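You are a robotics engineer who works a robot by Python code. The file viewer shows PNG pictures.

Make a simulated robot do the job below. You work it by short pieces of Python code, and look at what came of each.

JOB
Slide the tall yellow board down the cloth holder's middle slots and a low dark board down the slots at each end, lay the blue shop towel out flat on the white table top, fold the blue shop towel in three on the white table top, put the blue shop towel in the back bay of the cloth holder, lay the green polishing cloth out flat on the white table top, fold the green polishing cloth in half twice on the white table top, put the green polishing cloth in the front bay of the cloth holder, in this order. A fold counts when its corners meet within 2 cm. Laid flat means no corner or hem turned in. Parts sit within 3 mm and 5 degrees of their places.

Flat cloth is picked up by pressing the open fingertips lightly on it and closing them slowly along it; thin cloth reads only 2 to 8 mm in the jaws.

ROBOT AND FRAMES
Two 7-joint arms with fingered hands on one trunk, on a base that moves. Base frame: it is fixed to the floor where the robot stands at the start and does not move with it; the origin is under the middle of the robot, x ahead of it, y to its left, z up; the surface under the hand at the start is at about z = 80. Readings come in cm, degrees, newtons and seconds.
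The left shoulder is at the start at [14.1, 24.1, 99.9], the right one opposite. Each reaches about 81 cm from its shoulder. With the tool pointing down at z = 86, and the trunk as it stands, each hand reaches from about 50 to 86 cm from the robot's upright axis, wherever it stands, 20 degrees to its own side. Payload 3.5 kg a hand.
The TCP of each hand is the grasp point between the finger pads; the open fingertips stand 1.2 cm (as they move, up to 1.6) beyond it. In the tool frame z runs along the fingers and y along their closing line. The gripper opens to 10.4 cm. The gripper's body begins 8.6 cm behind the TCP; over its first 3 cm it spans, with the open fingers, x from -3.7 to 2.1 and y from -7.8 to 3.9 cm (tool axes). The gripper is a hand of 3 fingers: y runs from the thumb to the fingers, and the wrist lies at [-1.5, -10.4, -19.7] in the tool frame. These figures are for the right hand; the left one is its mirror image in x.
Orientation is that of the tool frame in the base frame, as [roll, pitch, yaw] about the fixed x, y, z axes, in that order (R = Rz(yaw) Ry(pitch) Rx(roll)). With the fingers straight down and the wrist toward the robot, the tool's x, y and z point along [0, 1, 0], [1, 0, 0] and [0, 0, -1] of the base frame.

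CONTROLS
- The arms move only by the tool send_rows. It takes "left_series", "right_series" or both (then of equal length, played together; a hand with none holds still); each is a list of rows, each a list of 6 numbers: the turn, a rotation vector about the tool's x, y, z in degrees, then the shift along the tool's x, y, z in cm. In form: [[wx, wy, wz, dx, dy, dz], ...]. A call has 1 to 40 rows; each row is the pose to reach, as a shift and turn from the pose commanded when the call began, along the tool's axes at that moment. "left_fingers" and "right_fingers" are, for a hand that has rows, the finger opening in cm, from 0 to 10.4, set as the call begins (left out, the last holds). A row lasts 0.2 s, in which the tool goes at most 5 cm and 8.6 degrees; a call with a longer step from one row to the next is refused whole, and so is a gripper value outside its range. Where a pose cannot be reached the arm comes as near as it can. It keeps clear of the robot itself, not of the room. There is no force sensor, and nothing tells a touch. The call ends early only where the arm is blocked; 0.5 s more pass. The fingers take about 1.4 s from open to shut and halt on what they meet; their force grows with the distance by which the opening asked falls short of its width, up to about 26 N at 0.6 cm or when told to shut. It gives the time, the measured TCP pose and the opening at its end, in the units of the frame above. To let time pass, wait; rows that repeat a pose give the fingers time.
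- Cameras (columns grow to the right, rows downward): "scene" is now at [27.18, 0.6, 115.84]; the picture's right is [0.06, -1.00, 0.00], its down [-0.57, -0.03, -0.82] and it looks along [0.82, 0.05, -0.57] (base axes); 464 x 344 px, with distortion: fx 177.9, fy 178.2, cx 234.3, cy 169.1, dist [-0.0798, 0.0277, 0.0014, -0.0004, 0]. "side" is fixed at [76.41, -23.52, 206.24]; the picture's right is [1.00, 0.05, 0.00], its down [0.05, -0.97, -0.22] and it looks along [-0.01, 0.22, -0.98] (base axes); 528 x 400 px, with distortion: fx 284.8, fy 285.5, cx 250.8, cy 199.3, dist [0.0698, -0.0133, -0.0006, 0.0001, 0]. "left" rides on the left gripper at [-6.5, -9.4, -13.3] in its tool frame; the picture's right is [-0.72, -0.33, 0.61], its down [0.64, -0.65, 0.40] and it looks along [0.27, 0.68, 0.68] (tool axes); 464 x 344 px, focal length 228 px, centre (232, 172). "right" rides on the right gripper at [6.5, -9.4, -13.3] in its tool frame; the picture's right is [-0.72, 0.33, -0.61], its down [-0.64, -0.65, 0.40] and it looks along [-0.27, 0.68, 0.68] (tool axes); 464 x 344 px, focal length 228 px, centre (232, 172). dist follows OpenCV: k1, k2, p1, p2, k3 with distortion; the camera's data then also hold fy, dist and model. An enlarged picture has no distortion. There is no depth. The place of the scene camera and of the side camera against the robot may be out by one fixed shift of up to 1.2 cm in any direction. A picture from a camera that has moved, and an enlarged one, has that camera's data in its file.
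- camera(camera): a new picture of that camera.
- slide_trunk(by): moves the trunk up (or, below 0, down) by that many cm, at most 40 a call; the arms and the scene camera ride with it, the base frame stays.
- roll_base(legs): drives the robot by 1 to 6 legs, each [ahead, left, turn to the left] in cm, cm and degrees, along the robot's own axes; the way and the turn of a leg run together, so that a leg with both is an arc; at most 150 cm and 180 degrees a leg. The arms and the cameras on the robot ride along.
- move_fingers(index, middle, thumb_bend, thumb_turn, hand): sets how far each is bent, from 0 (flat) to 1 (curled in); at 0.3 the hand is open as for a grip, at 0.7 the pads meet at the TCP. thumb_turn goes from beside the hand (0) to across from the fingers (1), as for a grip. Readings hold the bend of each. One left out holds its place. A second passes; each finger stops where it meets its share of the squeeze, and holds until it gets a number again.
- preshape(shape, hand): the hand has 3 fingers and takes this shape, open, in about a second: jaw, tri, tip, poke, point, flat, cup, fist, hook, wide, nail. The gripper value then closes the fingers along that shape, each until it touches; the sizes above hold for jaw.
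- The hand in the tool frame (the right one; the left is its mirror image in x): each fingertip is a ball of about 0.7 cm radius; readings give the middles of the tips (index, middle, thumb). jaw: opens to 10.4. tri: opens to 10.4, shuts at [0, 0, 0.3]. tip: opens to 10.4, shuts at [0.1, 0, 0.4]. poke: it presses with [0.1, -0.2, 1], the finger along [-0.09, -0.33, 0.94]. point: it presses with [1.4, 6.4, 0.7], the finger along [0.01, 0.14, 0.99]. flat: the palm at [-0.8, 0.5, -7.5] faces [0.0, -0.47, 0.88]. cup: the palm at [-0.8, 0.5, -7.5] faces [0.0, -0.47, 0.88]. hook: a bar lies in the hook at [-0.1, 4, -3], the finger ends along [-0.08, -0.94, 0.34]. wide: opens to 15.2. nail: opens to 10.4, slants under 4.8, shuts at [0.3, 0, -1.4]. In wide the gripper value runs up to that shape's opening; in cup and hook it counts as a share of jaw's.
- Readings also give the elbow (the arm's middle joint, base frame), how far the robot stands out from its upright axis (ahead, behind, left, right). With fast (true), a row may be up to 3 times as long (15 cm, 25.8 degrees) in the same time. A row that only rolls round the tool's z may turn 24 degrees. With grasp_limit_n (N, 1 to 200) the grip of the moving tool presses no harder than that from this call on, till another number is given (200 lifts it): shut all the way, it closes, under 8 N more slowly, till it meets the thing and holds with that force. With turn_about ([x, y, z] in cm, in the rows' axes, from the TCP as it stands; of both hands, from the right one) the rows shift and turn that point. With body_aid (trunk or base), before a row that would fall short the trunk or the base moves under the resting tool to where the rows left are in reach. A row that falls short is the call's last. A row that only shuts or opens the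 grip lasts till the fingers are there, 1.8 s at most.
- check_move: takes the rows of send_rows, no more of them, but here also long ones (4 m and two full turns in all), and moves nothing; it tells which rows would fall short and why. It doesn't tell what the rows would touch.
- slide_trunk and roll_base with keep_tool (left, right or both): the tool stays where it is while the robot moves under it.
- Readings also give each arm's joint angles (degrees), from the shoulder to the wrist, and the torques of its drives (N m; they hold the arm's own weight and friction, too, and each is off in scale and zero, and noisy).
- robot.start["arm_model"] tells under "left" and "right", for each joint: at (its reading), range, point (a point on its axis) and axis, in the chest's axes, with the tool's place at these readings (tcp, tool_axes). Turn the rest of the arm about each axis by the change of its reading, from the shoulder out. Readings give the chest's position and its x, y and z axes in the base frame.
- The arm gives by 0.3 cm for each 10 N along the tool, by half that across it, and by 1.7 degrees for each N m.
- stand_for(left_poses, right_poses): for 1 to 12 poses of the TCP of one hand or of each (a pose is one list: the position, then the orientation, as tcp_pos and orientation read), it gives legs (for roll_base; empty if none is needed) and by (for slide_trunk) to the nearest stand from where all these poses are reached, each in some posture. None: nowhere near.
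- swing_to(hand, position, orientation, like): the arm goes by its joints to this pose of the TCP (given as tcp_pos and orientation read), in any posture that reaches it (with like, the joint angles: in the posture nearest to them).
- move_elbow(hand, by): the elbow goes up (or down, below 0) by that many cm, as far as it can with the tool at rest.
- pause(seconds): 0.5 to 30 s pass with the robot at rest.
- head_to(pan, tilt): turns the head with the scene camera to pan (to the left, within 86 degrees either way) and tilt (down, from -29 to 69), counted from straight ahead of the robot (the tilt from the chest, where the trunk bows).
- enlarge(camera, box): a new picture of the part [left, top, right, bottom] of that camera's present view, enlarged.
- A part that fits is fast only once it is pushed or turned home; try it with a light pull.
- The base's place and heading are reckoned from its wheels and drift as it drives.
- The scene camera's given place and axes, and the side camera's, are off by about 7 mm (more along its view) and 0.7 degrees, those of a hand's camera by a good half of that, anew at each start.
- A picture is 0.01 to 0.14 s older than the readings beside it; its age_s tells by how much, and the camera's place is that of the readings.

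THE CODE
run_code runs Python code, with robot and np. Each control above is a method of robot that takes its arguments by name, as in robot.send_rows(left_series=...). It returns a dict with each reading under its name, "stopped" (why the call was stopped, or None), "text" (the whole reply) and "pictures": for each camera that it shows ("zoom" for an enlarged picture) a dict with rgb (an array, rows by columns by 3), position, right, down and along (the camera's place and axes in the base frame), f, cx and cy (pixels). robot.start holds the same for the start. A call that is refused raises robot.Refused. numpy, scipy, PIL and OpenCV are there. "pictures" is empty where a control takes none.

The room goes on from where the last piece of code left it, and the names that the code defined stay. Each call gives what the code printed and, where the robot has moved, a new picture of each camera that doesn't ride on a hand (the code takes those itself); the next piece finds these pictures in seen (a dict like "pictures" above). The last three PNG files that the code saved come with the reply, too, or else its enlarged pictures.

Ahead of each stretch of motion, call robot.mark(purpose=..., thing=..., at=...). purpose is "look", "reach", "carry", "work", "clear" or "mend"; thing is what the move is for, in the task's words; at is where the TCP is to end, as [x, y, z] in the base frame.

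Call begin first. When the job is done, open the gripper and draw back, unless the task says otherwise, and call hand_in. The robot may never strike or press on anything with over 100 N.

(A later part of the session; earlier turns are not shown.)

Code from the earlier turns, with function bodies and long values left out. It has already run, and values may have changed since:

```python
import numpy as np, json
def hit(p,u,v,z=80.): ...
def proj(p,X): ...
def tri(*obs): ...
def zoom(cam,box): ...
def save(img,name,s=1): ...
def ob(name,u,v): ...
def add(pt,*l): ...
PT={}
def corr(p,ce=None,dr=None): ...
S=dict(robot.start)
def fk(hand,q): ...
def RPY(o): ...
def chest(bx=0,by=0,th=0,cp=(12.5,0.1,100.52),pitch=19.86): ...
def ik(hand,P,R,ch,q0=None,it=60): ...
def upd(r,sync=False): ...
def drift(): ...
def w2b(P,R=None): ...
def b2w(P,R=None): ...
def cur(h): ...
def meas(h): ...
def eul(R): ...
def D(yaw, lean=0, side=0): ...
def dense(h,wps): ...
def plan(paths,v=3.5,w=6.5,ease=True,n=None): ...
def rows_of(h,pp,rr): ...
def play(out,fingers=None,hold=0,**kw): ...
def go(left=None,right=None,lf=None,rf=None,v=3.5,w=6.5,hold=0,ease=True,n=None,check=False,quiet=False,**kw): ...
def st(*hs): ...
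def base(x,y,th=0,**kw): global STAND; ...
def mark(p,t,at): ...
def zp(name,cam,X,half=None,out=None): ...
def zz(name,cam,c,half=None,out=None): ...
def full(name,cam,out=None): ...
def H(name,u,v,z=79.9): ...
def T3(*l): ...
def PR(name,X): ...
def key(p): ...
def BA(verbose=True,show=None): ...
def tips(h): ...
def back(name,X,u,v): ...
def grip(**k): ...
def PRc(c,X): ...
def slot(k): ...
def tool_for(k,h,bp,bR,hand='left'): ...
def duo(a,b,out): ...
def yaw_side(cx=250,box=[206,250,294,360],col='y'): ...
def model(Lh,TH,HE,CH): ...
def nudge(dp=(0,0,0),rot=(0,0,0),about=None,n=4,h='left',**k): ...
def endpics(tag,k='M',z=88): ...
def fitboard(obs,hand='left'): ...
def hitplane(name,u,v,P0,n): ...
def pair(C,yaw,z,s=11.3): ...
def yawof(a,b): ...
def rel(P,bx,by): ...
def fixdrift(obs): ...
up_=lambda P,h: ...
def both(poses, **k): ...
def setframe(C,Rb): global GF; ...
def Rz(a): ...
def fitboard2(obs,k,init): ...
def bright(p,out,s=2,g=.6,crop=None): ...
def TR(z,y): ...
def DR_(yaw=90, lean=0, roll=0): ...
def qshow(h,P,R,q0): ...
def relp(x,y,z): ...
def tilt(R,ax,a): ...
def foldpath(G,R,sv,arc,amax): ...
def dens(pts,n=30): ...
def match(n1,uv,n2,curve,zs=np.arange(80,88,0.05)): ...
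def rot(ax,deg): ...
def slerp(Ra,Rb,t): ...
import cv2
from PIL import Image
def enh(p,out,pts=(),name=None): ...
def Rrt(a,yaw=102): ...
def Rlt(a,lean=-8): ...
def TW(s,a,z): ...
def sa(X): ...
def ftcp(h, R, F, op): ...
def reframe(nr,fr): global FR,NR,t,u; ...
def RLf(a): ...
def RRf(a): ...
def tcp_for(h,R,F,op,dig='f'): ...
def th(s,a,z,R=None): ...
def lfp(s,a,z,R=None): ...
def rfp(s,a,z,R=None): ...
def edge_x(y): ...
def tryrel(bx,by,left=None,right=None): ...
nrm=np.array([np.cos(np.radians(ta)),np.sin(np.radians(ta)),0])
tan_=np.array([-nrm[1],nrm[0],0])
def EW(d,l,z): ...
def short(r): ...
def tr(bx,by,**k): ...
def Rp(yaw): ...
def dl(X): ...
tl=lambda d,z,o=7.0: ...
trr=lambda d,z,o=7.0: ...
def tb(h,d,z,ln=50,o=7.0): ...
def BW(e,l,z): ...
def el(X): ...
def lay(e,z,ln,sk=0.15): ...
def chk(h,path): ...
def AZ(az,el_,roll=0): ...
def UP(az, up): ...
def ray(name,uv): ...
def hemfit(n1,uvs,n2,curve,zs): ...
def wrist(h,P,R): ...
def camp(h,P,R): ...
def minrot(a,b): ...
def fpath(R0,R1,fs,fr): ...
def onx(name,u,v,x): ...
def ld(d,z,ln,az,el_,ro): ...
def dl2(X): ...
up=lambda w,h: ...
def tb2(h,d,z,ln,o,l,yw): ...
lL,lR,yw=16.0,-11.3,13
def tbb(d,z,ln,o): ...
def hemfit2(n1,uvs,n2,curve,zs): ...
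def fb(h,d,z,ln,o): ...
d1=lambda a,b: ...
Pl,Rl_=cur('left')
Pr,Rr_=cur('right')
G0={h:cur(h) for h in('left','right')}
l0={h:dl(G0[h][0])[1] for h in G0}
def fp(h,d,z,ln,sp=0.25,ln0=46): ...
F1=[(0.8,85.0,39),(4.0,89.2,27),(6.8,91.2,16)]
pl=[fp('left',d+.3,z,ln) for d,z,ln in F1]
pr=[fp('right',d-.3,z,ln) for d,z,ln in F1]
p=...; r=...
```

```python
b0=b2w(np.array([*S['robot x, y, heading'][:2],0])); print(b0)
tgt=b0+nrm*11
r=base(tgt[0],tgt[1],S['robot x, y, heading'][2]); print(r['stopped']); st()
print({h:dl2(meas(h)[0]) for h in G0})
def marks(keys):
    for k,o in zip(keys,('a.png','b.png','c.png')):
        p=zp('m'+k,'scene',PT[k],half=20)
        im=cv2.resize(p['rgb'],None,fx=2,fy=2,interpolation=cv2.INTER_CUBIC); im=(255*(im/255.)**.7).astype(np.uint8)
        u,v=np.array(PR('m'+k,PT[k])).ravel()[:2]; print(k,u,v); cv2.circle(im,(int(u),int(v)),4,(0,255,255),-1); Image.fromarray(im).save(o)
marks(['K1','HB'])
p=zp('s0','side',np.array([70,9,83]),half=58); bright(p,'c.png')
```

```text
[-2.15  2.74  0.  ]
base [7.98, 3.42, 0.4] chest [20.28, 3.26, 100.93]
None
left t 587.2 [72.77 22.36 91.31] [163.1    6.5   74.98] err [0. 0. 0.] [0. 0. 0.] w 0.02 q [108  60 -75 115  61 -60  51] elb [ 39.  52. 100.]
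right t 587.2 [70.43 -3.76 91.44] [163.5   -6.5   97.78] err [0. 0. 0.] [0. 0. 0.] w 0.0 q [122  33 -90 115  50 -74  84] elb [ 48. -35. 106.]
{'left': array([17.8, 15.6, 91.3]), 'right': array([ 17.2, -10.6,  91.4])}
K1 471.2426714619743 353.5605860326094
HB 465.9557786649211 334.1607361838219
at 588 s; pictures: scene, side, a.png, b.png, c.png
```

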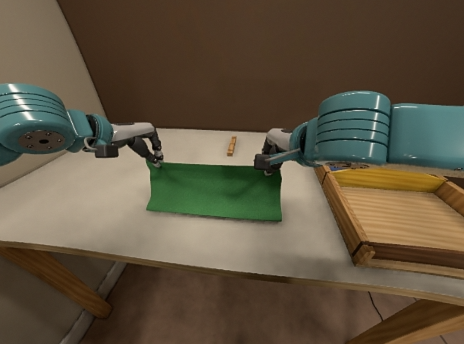

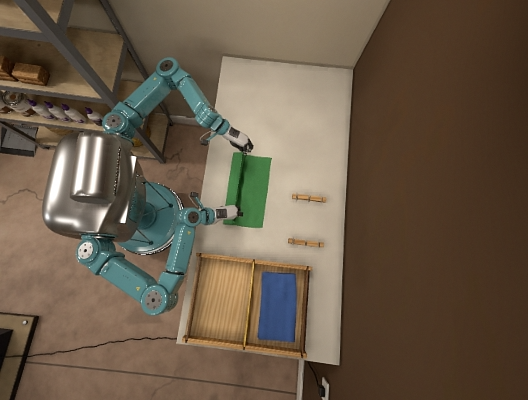

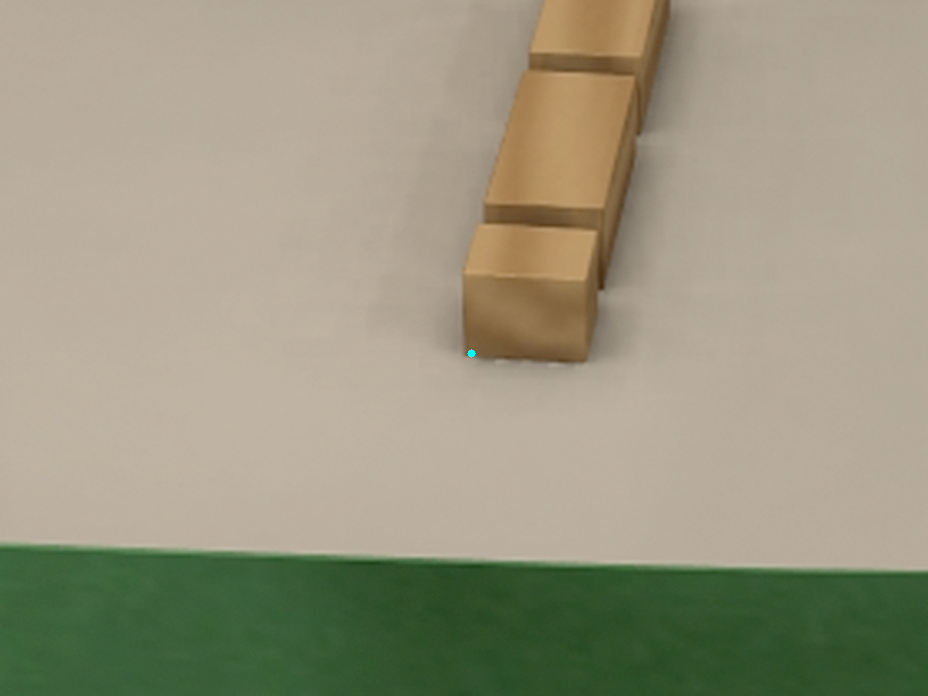

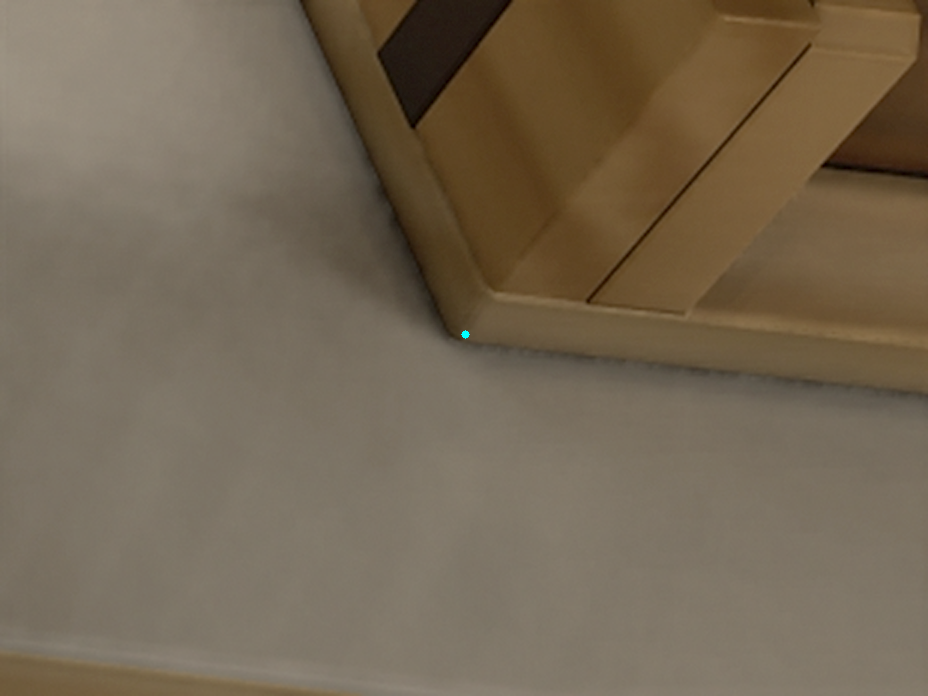

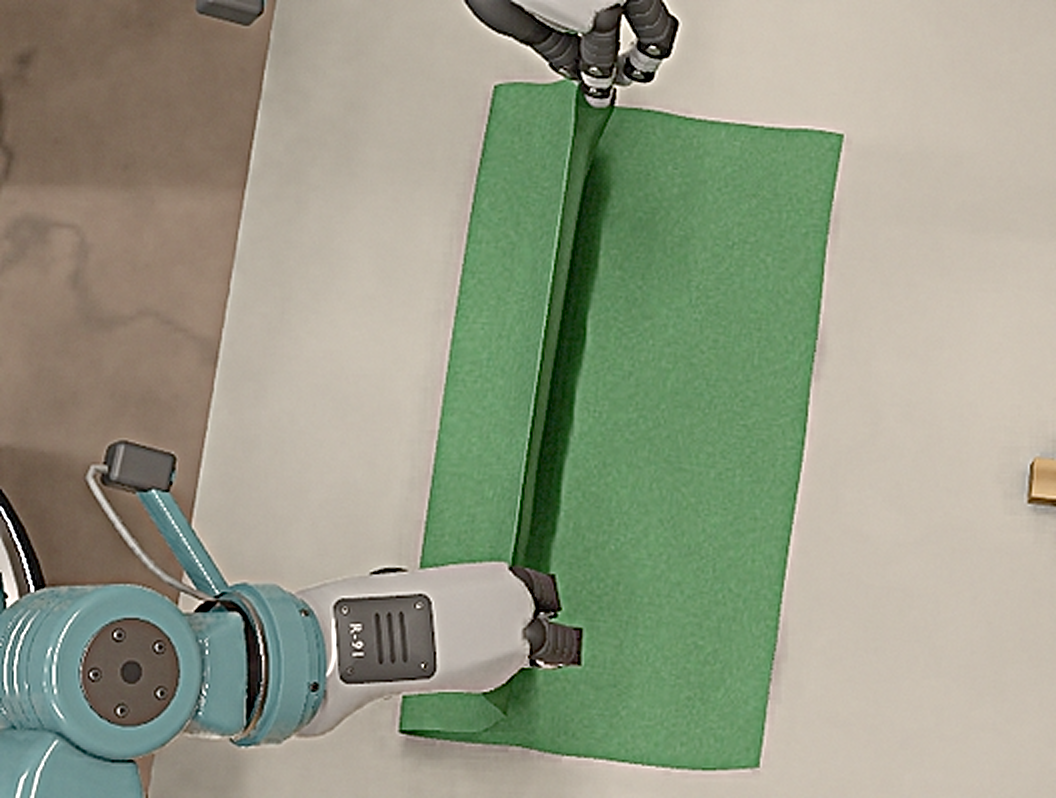

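```python
fixdrift([('K1','mK1',466,356),('K2','mK1',587,361),('HB','mHB',455,340)])
cD=dl(H('s0',843,134,z=80.2)); cC=dl(H('s0',759,767,z=80.2)); print(cD,cC)
F2=[(21.8,88.2,0),(25.3,84.2,-15)]
pl=[fp('left',d+.55,z,ln) for d,z,ln in F2]; pr=[fp('right',d-.55,z,ln) for d,z,ln in F2]
print(go(left=pl+[fp('left',29,82,-18)],right=pr+[fp('right',28,82,-18)],check=True)['text'][:20])
r=go(left=pl,right=pr,v=1.8); print(r['stopped'])
p=zp('s0','side',np.array([74,9,81]),half=50); bright(p,'a.png')
p=full('l0','left'); bright(p,'b.png')
p=full('r0','right'); bright(p,'c.png')
```

```text
drift [ 0.86 -1.98 -1.26] [ 0.4 -1.7 -1.  -0.2  0.3  0.3  0.  -0.1  0.1]
[29.9  18.66 80.2 ] [ 29.04 -14.15  80.2 ]
check 8 every row is in reach
left fingertips at the last pose, as now bent (base frame): [[82.5, 23.8, 81.6], [83.1, 25.0, 81.1], [82.0, 24.6, 81.7]]
right fingertips at the last pose, as now bent (base frame): [[80.9, -1.6, 81.5], [80.5, -3.5, 81.3], [79.9, -2.4, 81.8]]
every row is in reac
left t 589.7 [80.81 21.69 84.27] [-165.7    11.5    79.64] err [ 0.05 -0.23  0.07] [-0.16 -0.04 -0.16] w 0.02 q [109  30 -77  58  86 -75  19] elb [ 49.  40. 101.]
right t 589.7 [77.78 -4.43 84.17] [-165.5   -11.5    92.34] err [-0.12  0.16 -0.03] [ 0.15  0.14 -0.22] w 0.0 q [113  18 -86  66  83 -72  48] elb [ 52. -27. 102.]
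None
at 590 s; pictures: scene, side, a.png, b.png, c.png
```

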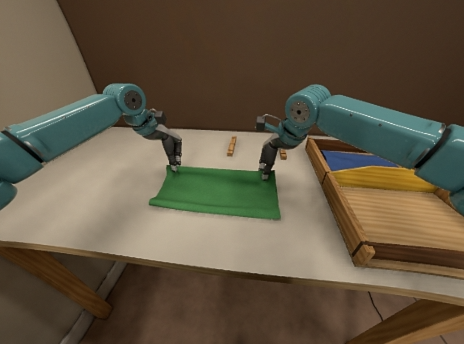

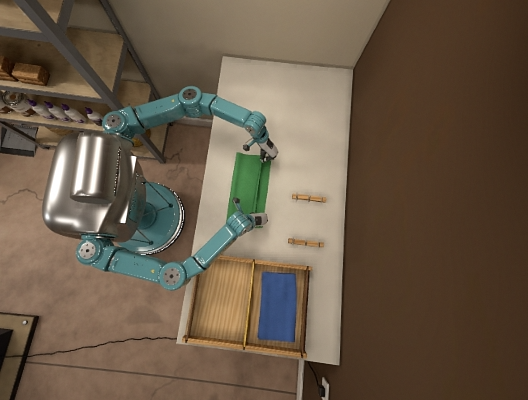

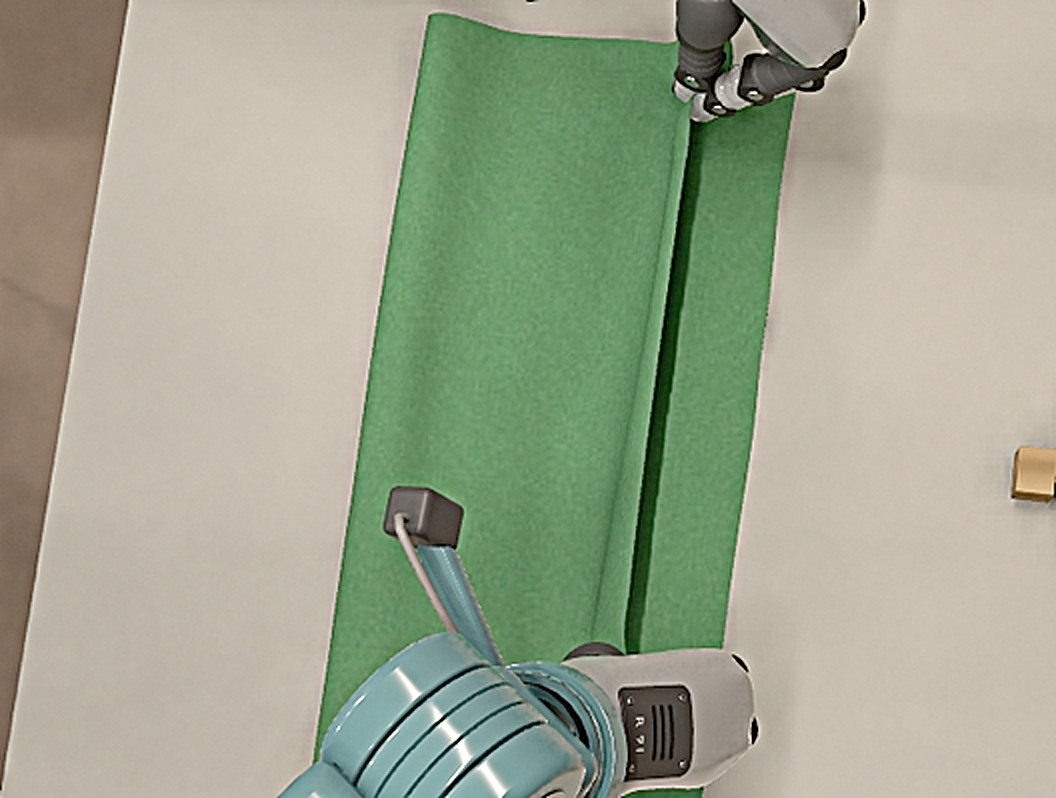

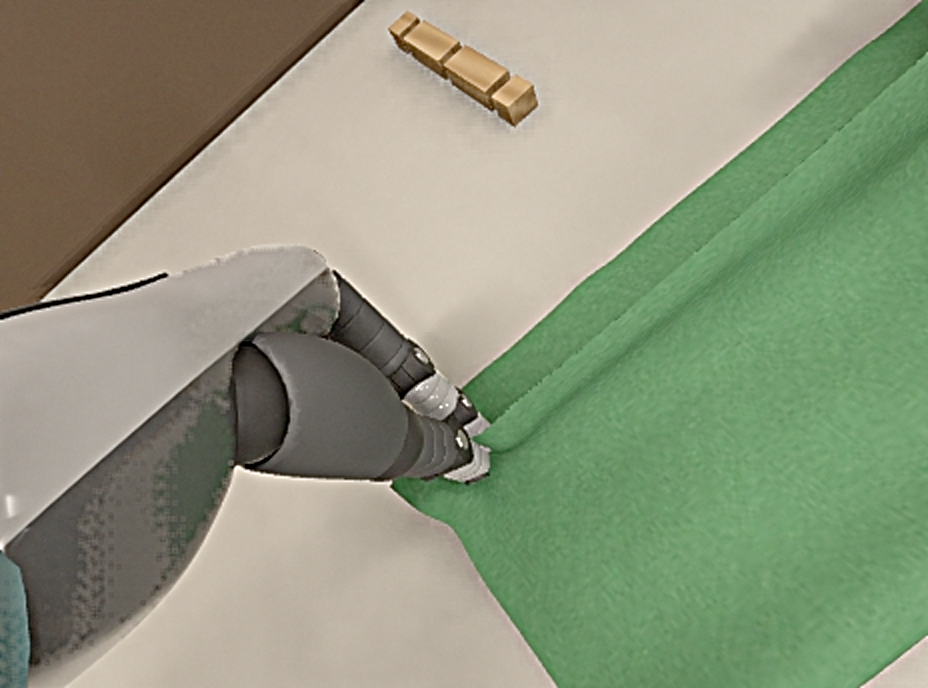

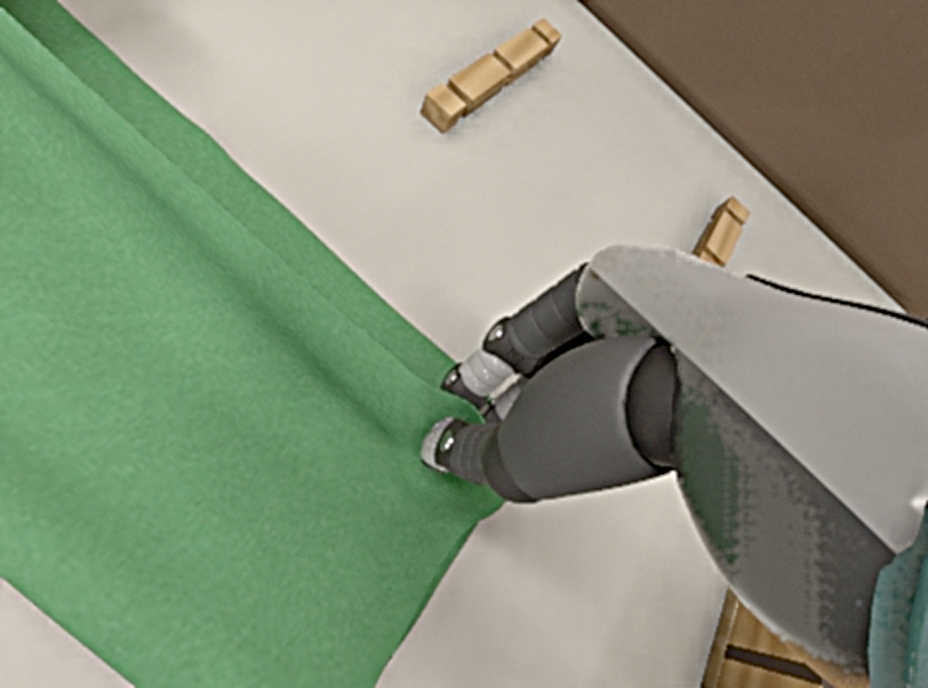

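```python
print('crease',[dl2(H('s0',*uv,z=81.0)) for uv in ((428,18),(385,280),(348,500),(317,750))])
print('far',[dl2(H('s0',*uv,z=80.2)) for uv in ((795,98),(768,320),(724,640))])
print('top hem',[dl2(H('s0',*uv,z=z)) for uv,z in (((690,125),85.2),((657,400),85),((627,640),85.4))])
print('side',[dl2(H('s0',*uv,z=z)) for uv,z in (((520,34),80.5),((600,38),80.9),((670,42),82))])
print({h:dl2(meas(h)[0]) for h in G0})
p=zp('c0','scene',np.array([74,8,82]),half=80); bright(p,'a.png')
p=zp('c1','scene',EW(26,-12,83),half=24); bright(p,'b.png')
p=zp('c2','scene',EW(26,16.5,83),half=24); bright(p,'c.png')
```

```text
crease [array([13.4, 19. , 81. ]), array([13.1,  6.8, 81. ]), array([12.8, -3.1, 81. ]), array([ 12.9, -13.8,  81. ])]
far [array([29.9, 17.4, 80.2]), array([29.7,  7.1, 80.2]), array([29.3, -7.1, 80.2])]
top hem [array([25.4, 13.8, 85.2]), array([25.3,  1.7, 85. ]), array([25.2, -8.5, 85.4])]
side [array([17.5, 18.9, 80.5]), array([21. , 18.9, 80.9]), array([24.1, 18.7, 82. ])]
{'left': array([25.9, 15.4, 84.3]), 'right': array([ 24.6, -10.8,  84.2])}
at 590 s; pictures: a.png, b.png, c.png
```

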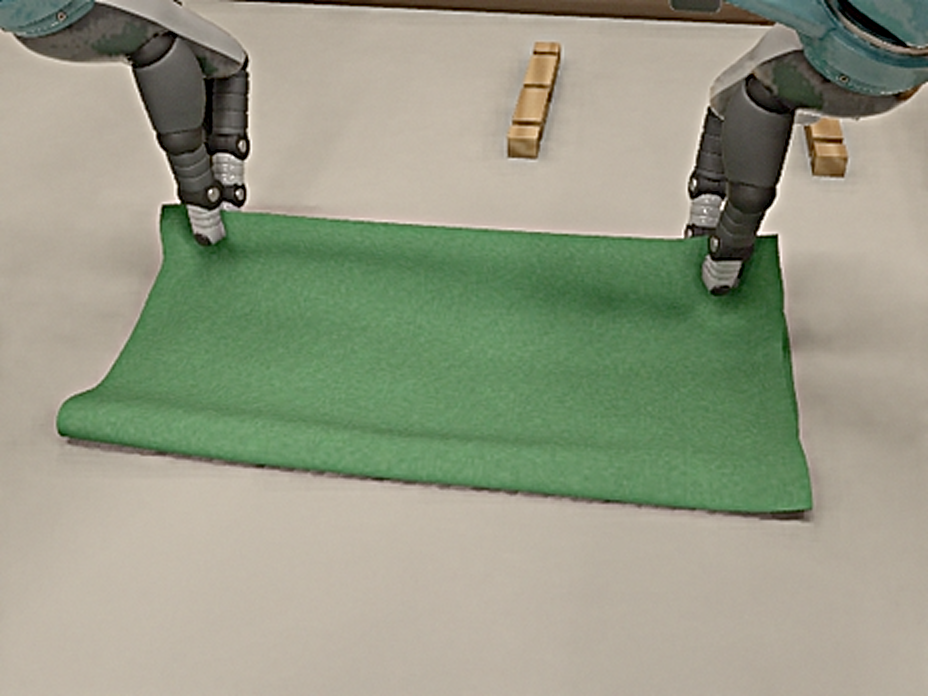

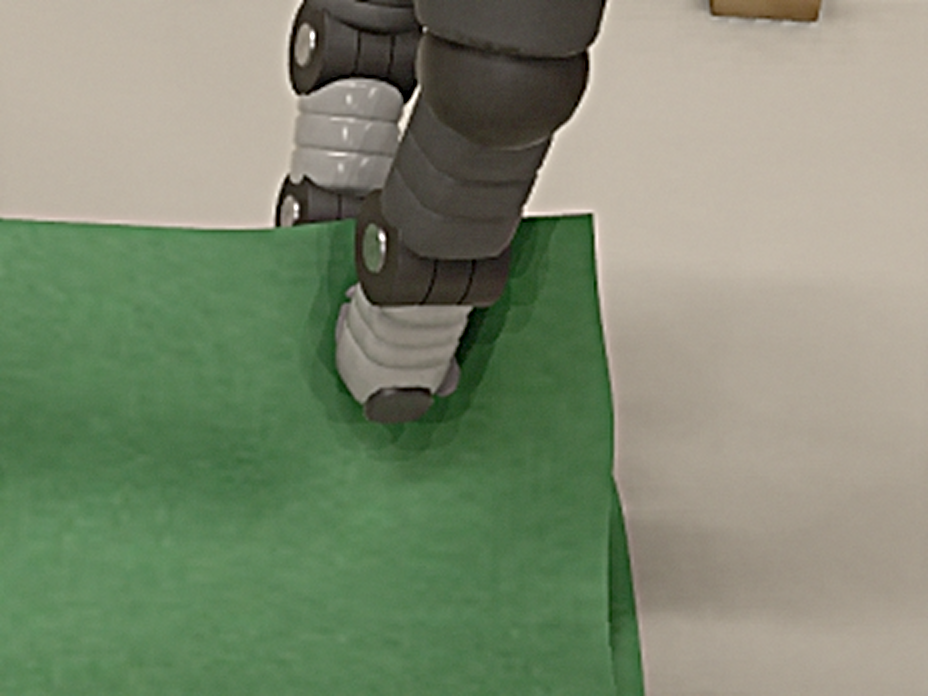

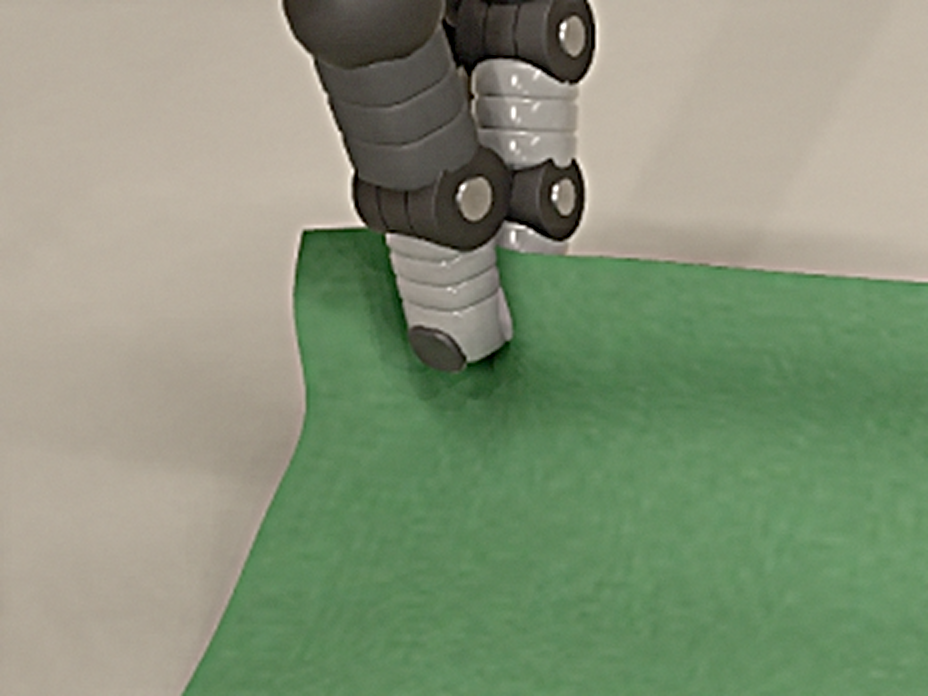

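```python
EL,ER=fp('left',28.4,81.9,-18,0.25),fp('right',26.85,81.9,-18,0.4)
r=go(left=[EL],right=[ER],v=1.1); print(r['stopped'])
mark('clear','green polishing cloth',EL[0]+[1,0,5])
r=go(left=[(EL[0]+d1(.9,.8),EL[1])],right=[(ER[0]+d1(.9,.8),ER[1])],lf=4.5,rf=4.5,n=4,ease=False,quiet=True); print(r['stopped'])
p=zp('c0','scene',np.array([74,8,82]),half=80); bright(p,'a.png')
p=full('l0','left'); bright(p,'b.png')
p=full('r0','right'); bright(p,'c.png')
```

```text
left t 591.1 [83.29 21.47 81.84] [-162.6    12.     80.44] err [-0.02 -0.28 -0.06] [-0.33  0.05  0.02] w 0.02 q [108  20 -76  35  88 -76   8] elb [ 51.  35. 100.]
right t 591.1 [79.85 -4.58 81.92] [-163.1   -11.7    92.14] err [-0.14  0.3   0.02] [ 0.05 -0.5   0.06] w 0.0 q [111  12 -86  52  85 -72  40] elb [ 52. -24. 101.]
None
None
at 593 s; pictures: scene, side, a.png, b.png, c.png
```

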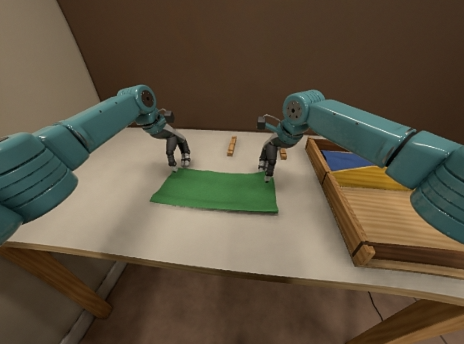

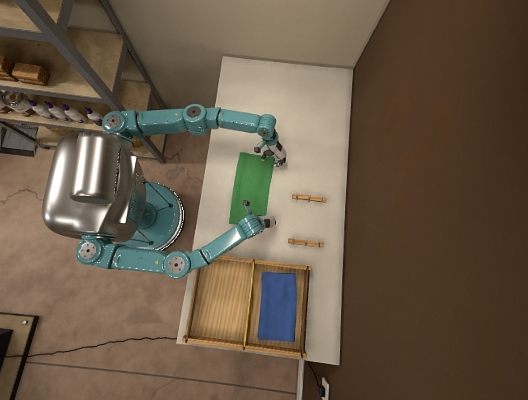

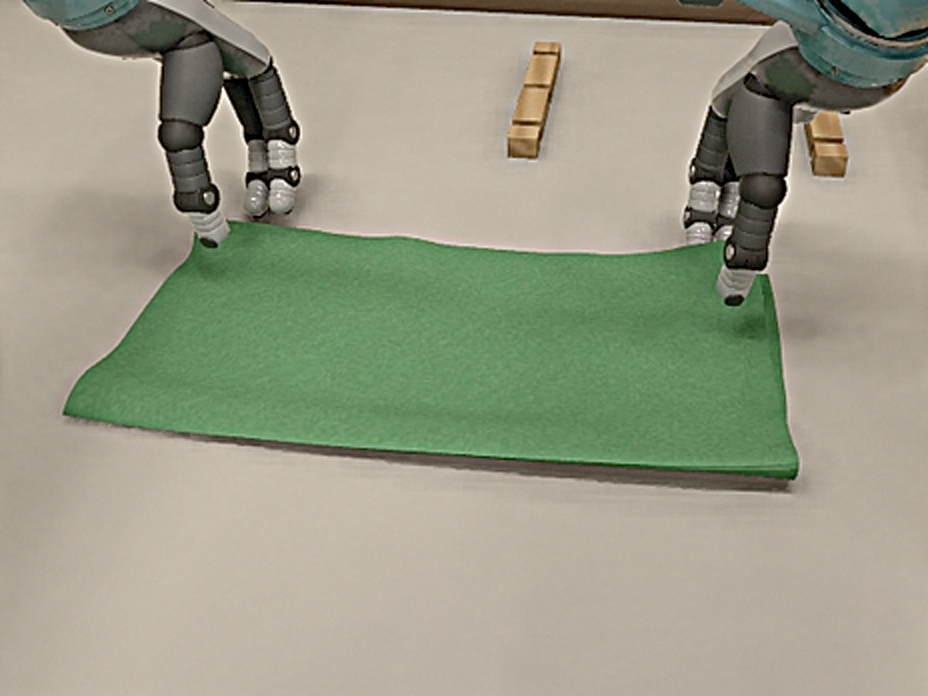

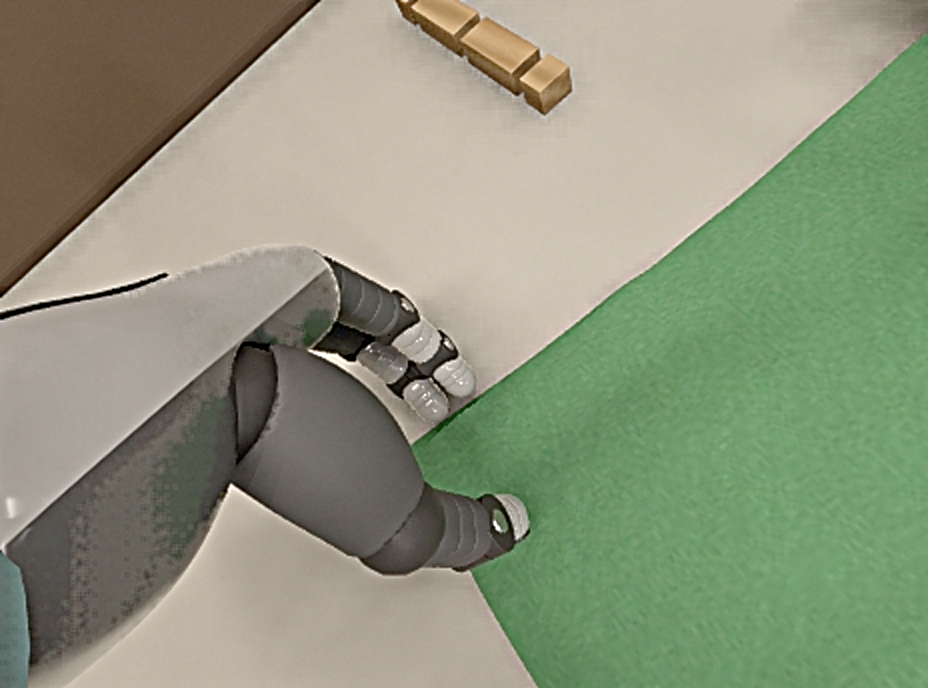

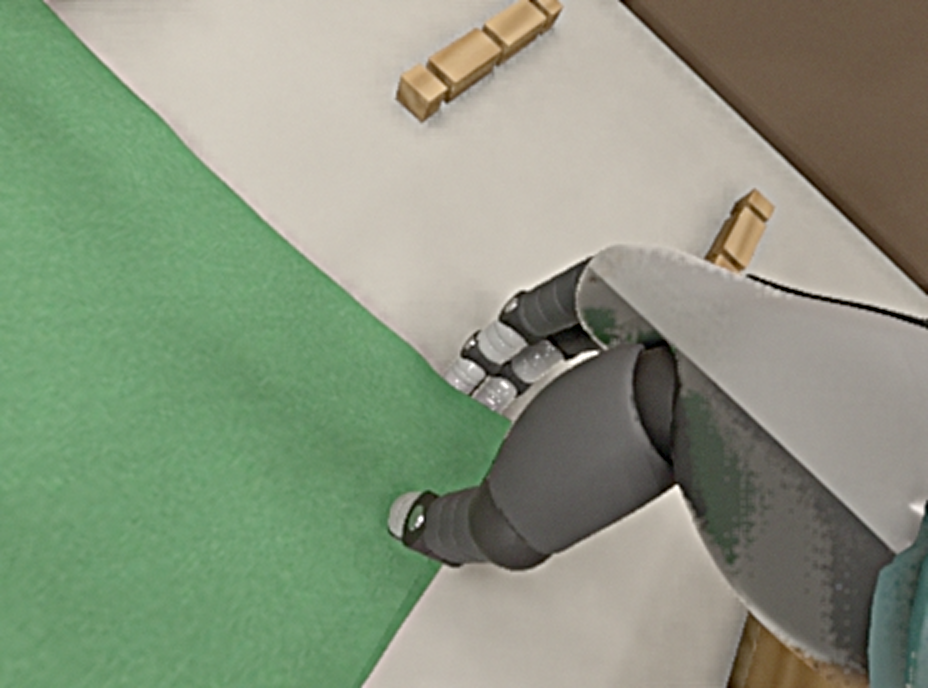

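```python
def turn(t,c0=(21.7,2.3),c1=(14.0,-2.0),a=-90,rad=8.3,zl=81.05,zr=81.1,yl=128,yr=139):
    c=np.array(c0)*(1-t)+np.array(c1)*t; th=np.radians(a*t); u=np.array([-np.sin(th),np.cos(th)])
    return (EW(*(c+u*rad),zl),D(yl+a*t)),(EW(*(c-u*rad),zr),D(yr+a*t))
T=[turn(t) for t in np.linspace(0,1,7)]
pl=[(EL[0]+d1(1.3,2.2),EL[1]),(EW(26,13,86.5),slerp(EL[1],T[0][0][1],.5)),up(T[0][0],4)]
pr=[(ER[0]+d1(1.8,1.8),ER[1]),(EW(26,-9,86.5),slerp(ER[1],T[0][1][1],.5)),up(T[0][1],4)]
print(go(left=pl+[t[0] for t in T],right=pr+[t[1] for t in T],check=True)['text'][:20])
r=go(left=pl[:1],right=pr[:1],lf=8.5,rf=8.5,n=3,ease=False,quiet=True); print(r['stopped'])
p=zp('c0','scene',np.array([74,8,82]),half=80); bright(p,'a.png')
p=full('r0','right'); bright(p,'c.png')
```

```text
check 29 every row is in reach
left fingertips at the last pose, as now bent (base frame): [[76.4, 4.1, 80.6], [77.7, 5.3, 80.6], [73.0, 9.2, 80.7]]
right fingertips at the last pose, as now bent (base frame): [[61.1, 6.1, 80.6], [60.0, 4.8, 80.6], [56.1, 9.5, 80.7]]
every row is in reac
None
at 594 s; pictures: scene, side, a.png, c.png
```

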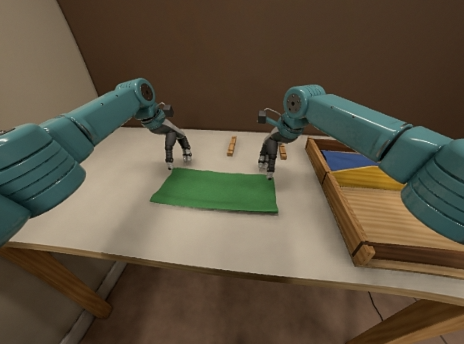

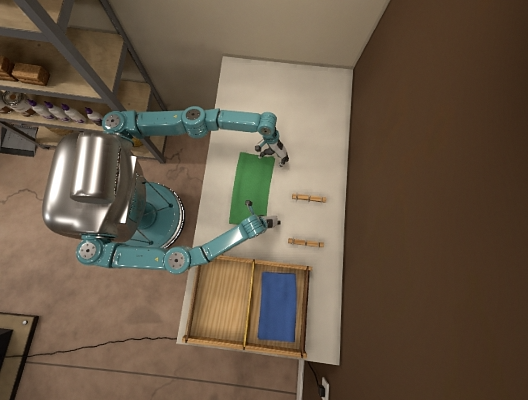

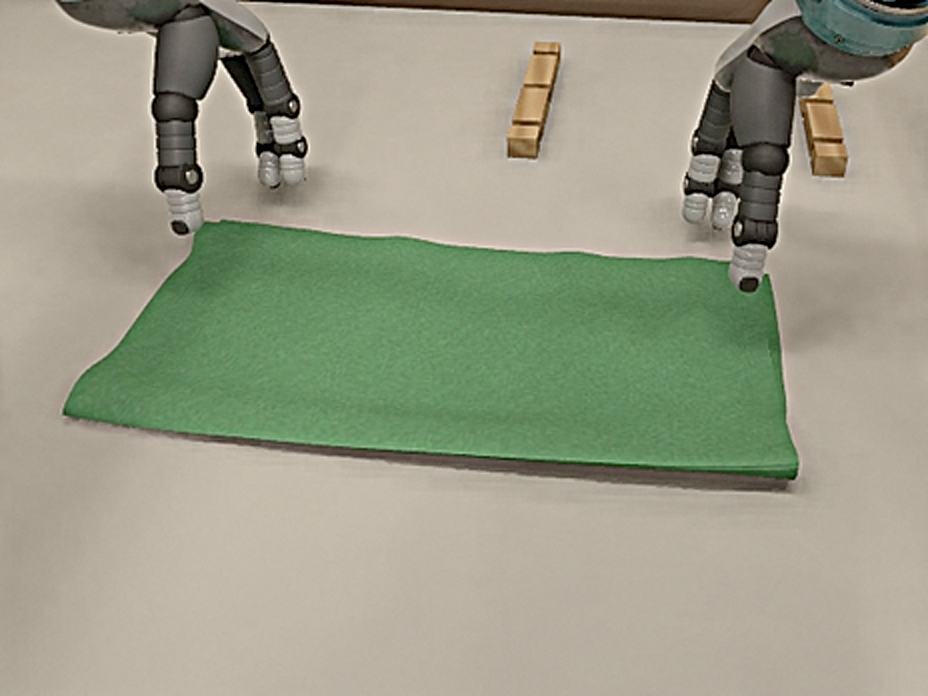

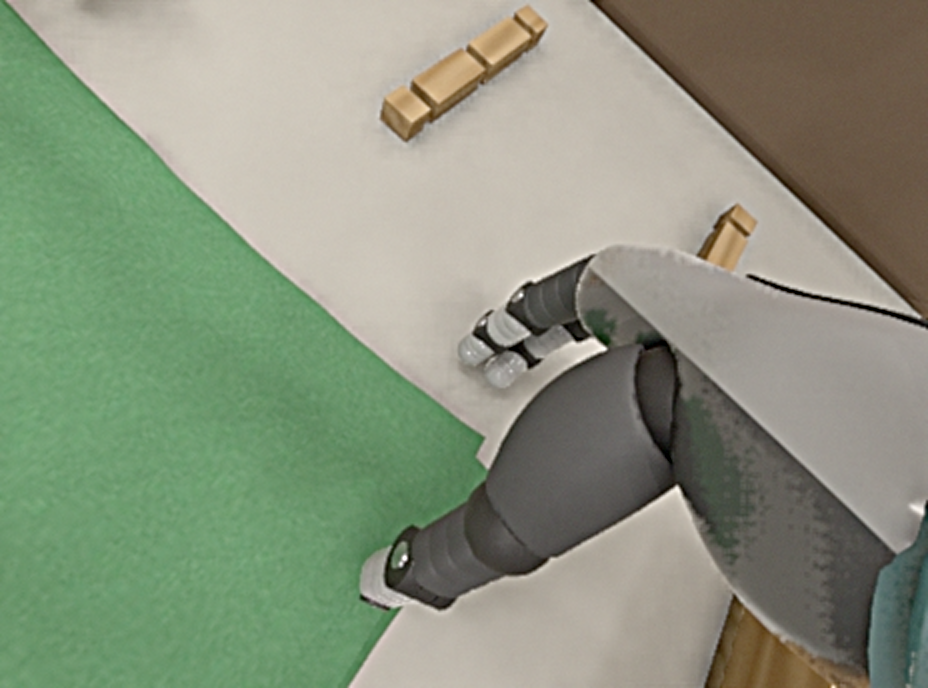

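```python
mark('reach','green polishing cloth',T[0][0][0])
r=go(left=pl[1:],right=pr[1:],v=2.5,w=7); print(r['stopped'])
p=zp('s0','side',np.array([75,9,81]),half=50); bright(p,'a.png')
p=zp('s1','side',EW(29.5,18.5,80.3),half=12); enh(p,'b.png')
p=zp('s2','side',EW(29,-14,80.3),half=12); enh(p,'c.png')
```

```text
left t 596.8 [76.19 17.06 85.01] [179.9   -0.1  128.14] err [-0.1  -0.08 -0.04] [ 0.14 -0.02  0.14] w 8.46 q [118  24 -93  87  61 -97  99] elb [ 50.  37. 104.]
right t 596.8 [74.93  0.71 85.14] [180.     0.   138.94] err [-0.26  0.14  0.04] [ 0.   -0.   -0.06] w 8.82 q [111  20 -84  78  84 -61   9] elb [ 52. -28. 101.]
None
at 597 s; pictures: scene, side, a.png, b.png, c.png
```

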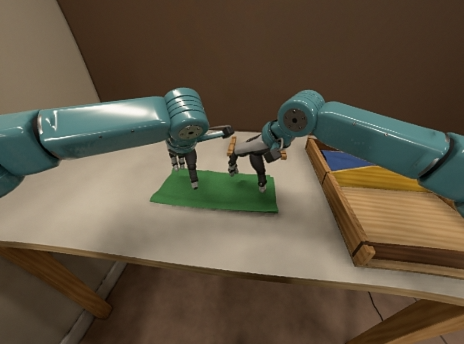

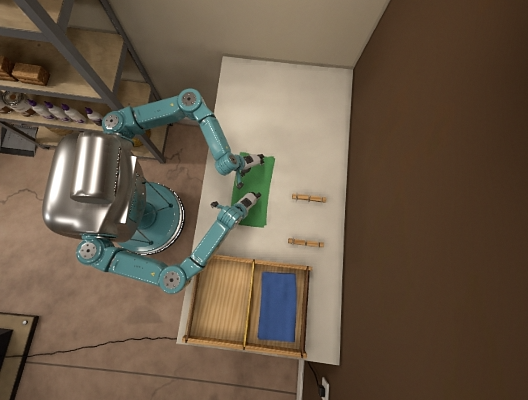

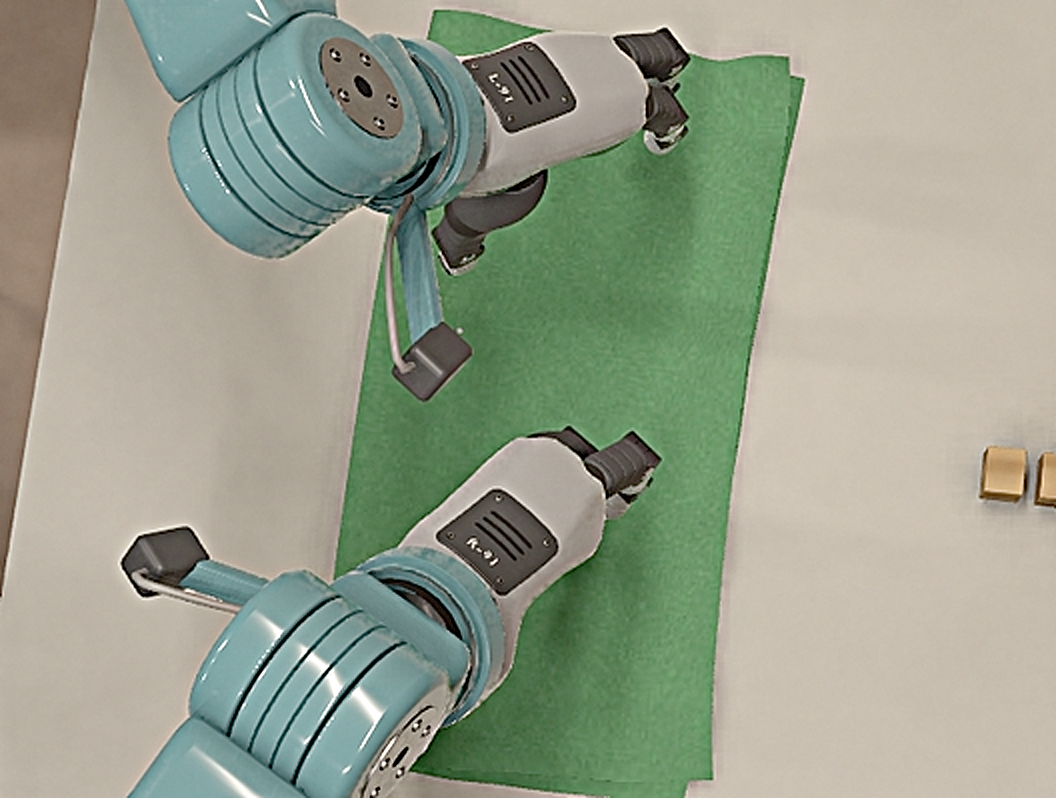

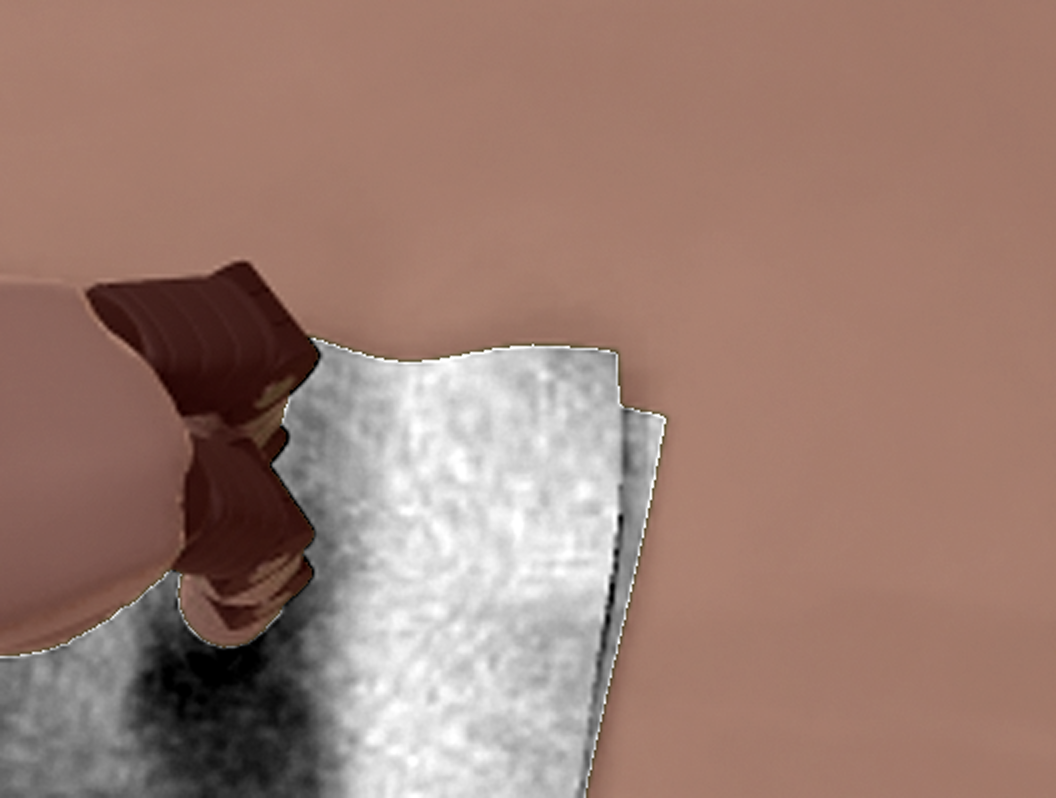

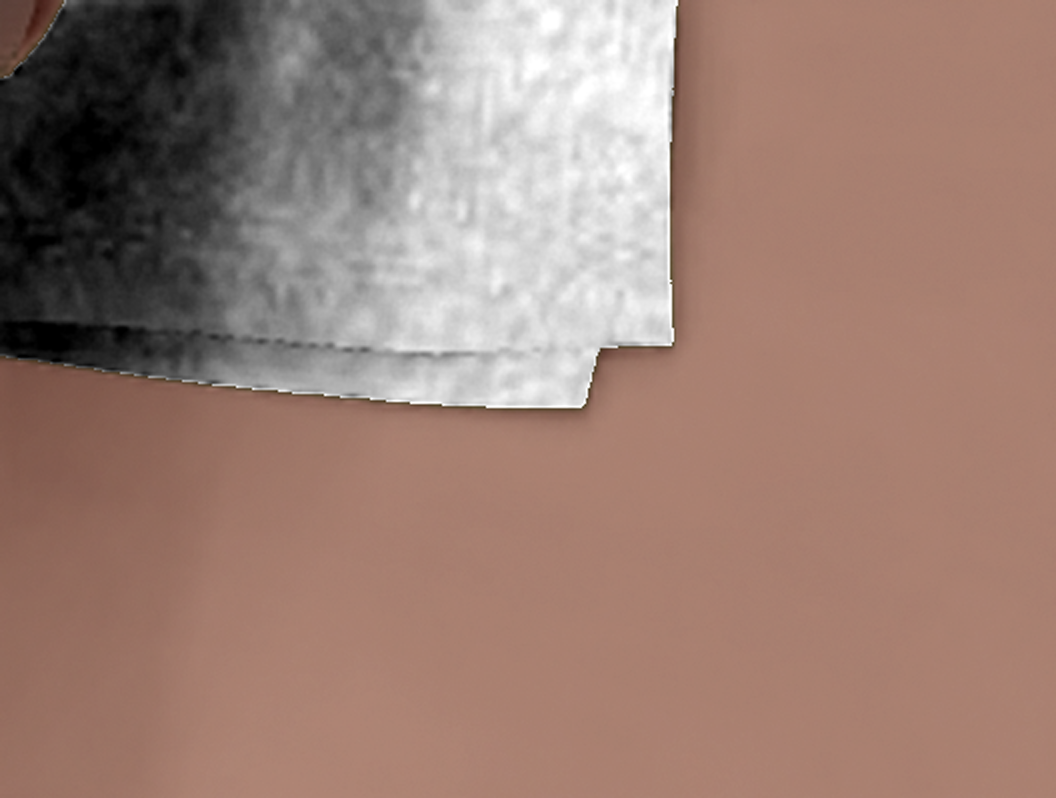

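```python
p=full('l0','left'); bright(p,'a.png'); p=full('r0','right'); bright(p,'b.png')
A=dl(H('s1',618,352,80.5)); Dd=dl(H('s1',666,418,80.2)); B=dl(H('s2',674,344,80.4)); C=dl(H('s2',584,407,80.2))
print('A',A.round(2),'D',Dd.round(2),np.linalg.norm(A-Dd).round(2)); print('B',B.round(2),'C',C.round(2),np.linalg.norm(B-C).round(2))
print('crease',[dl2(H('s0',*uv,z=81)) for uv in ((434,12),(385,260),(355,420),(337,560))])
p=zp('c1','scene',EW(29.5,18,80.3),half=20); enh(p,'c.png')
```

```text
A [30.82 19.31 80.5 ] D [31.63 18.49 80.2 ] 1.19
B [ 30.76 -12.97  80.4 ] C [ 29.63 -13.96  80.2 ] 1.52
crease [array([15. , 19.4, 81. ]), array([14.3,  7.8, 81. ]), array([13.9,  0.6, 81. ]), array([14. , -5.6, 81. ])]
at 597 s; pictures: a.png, b.png, c.png
```

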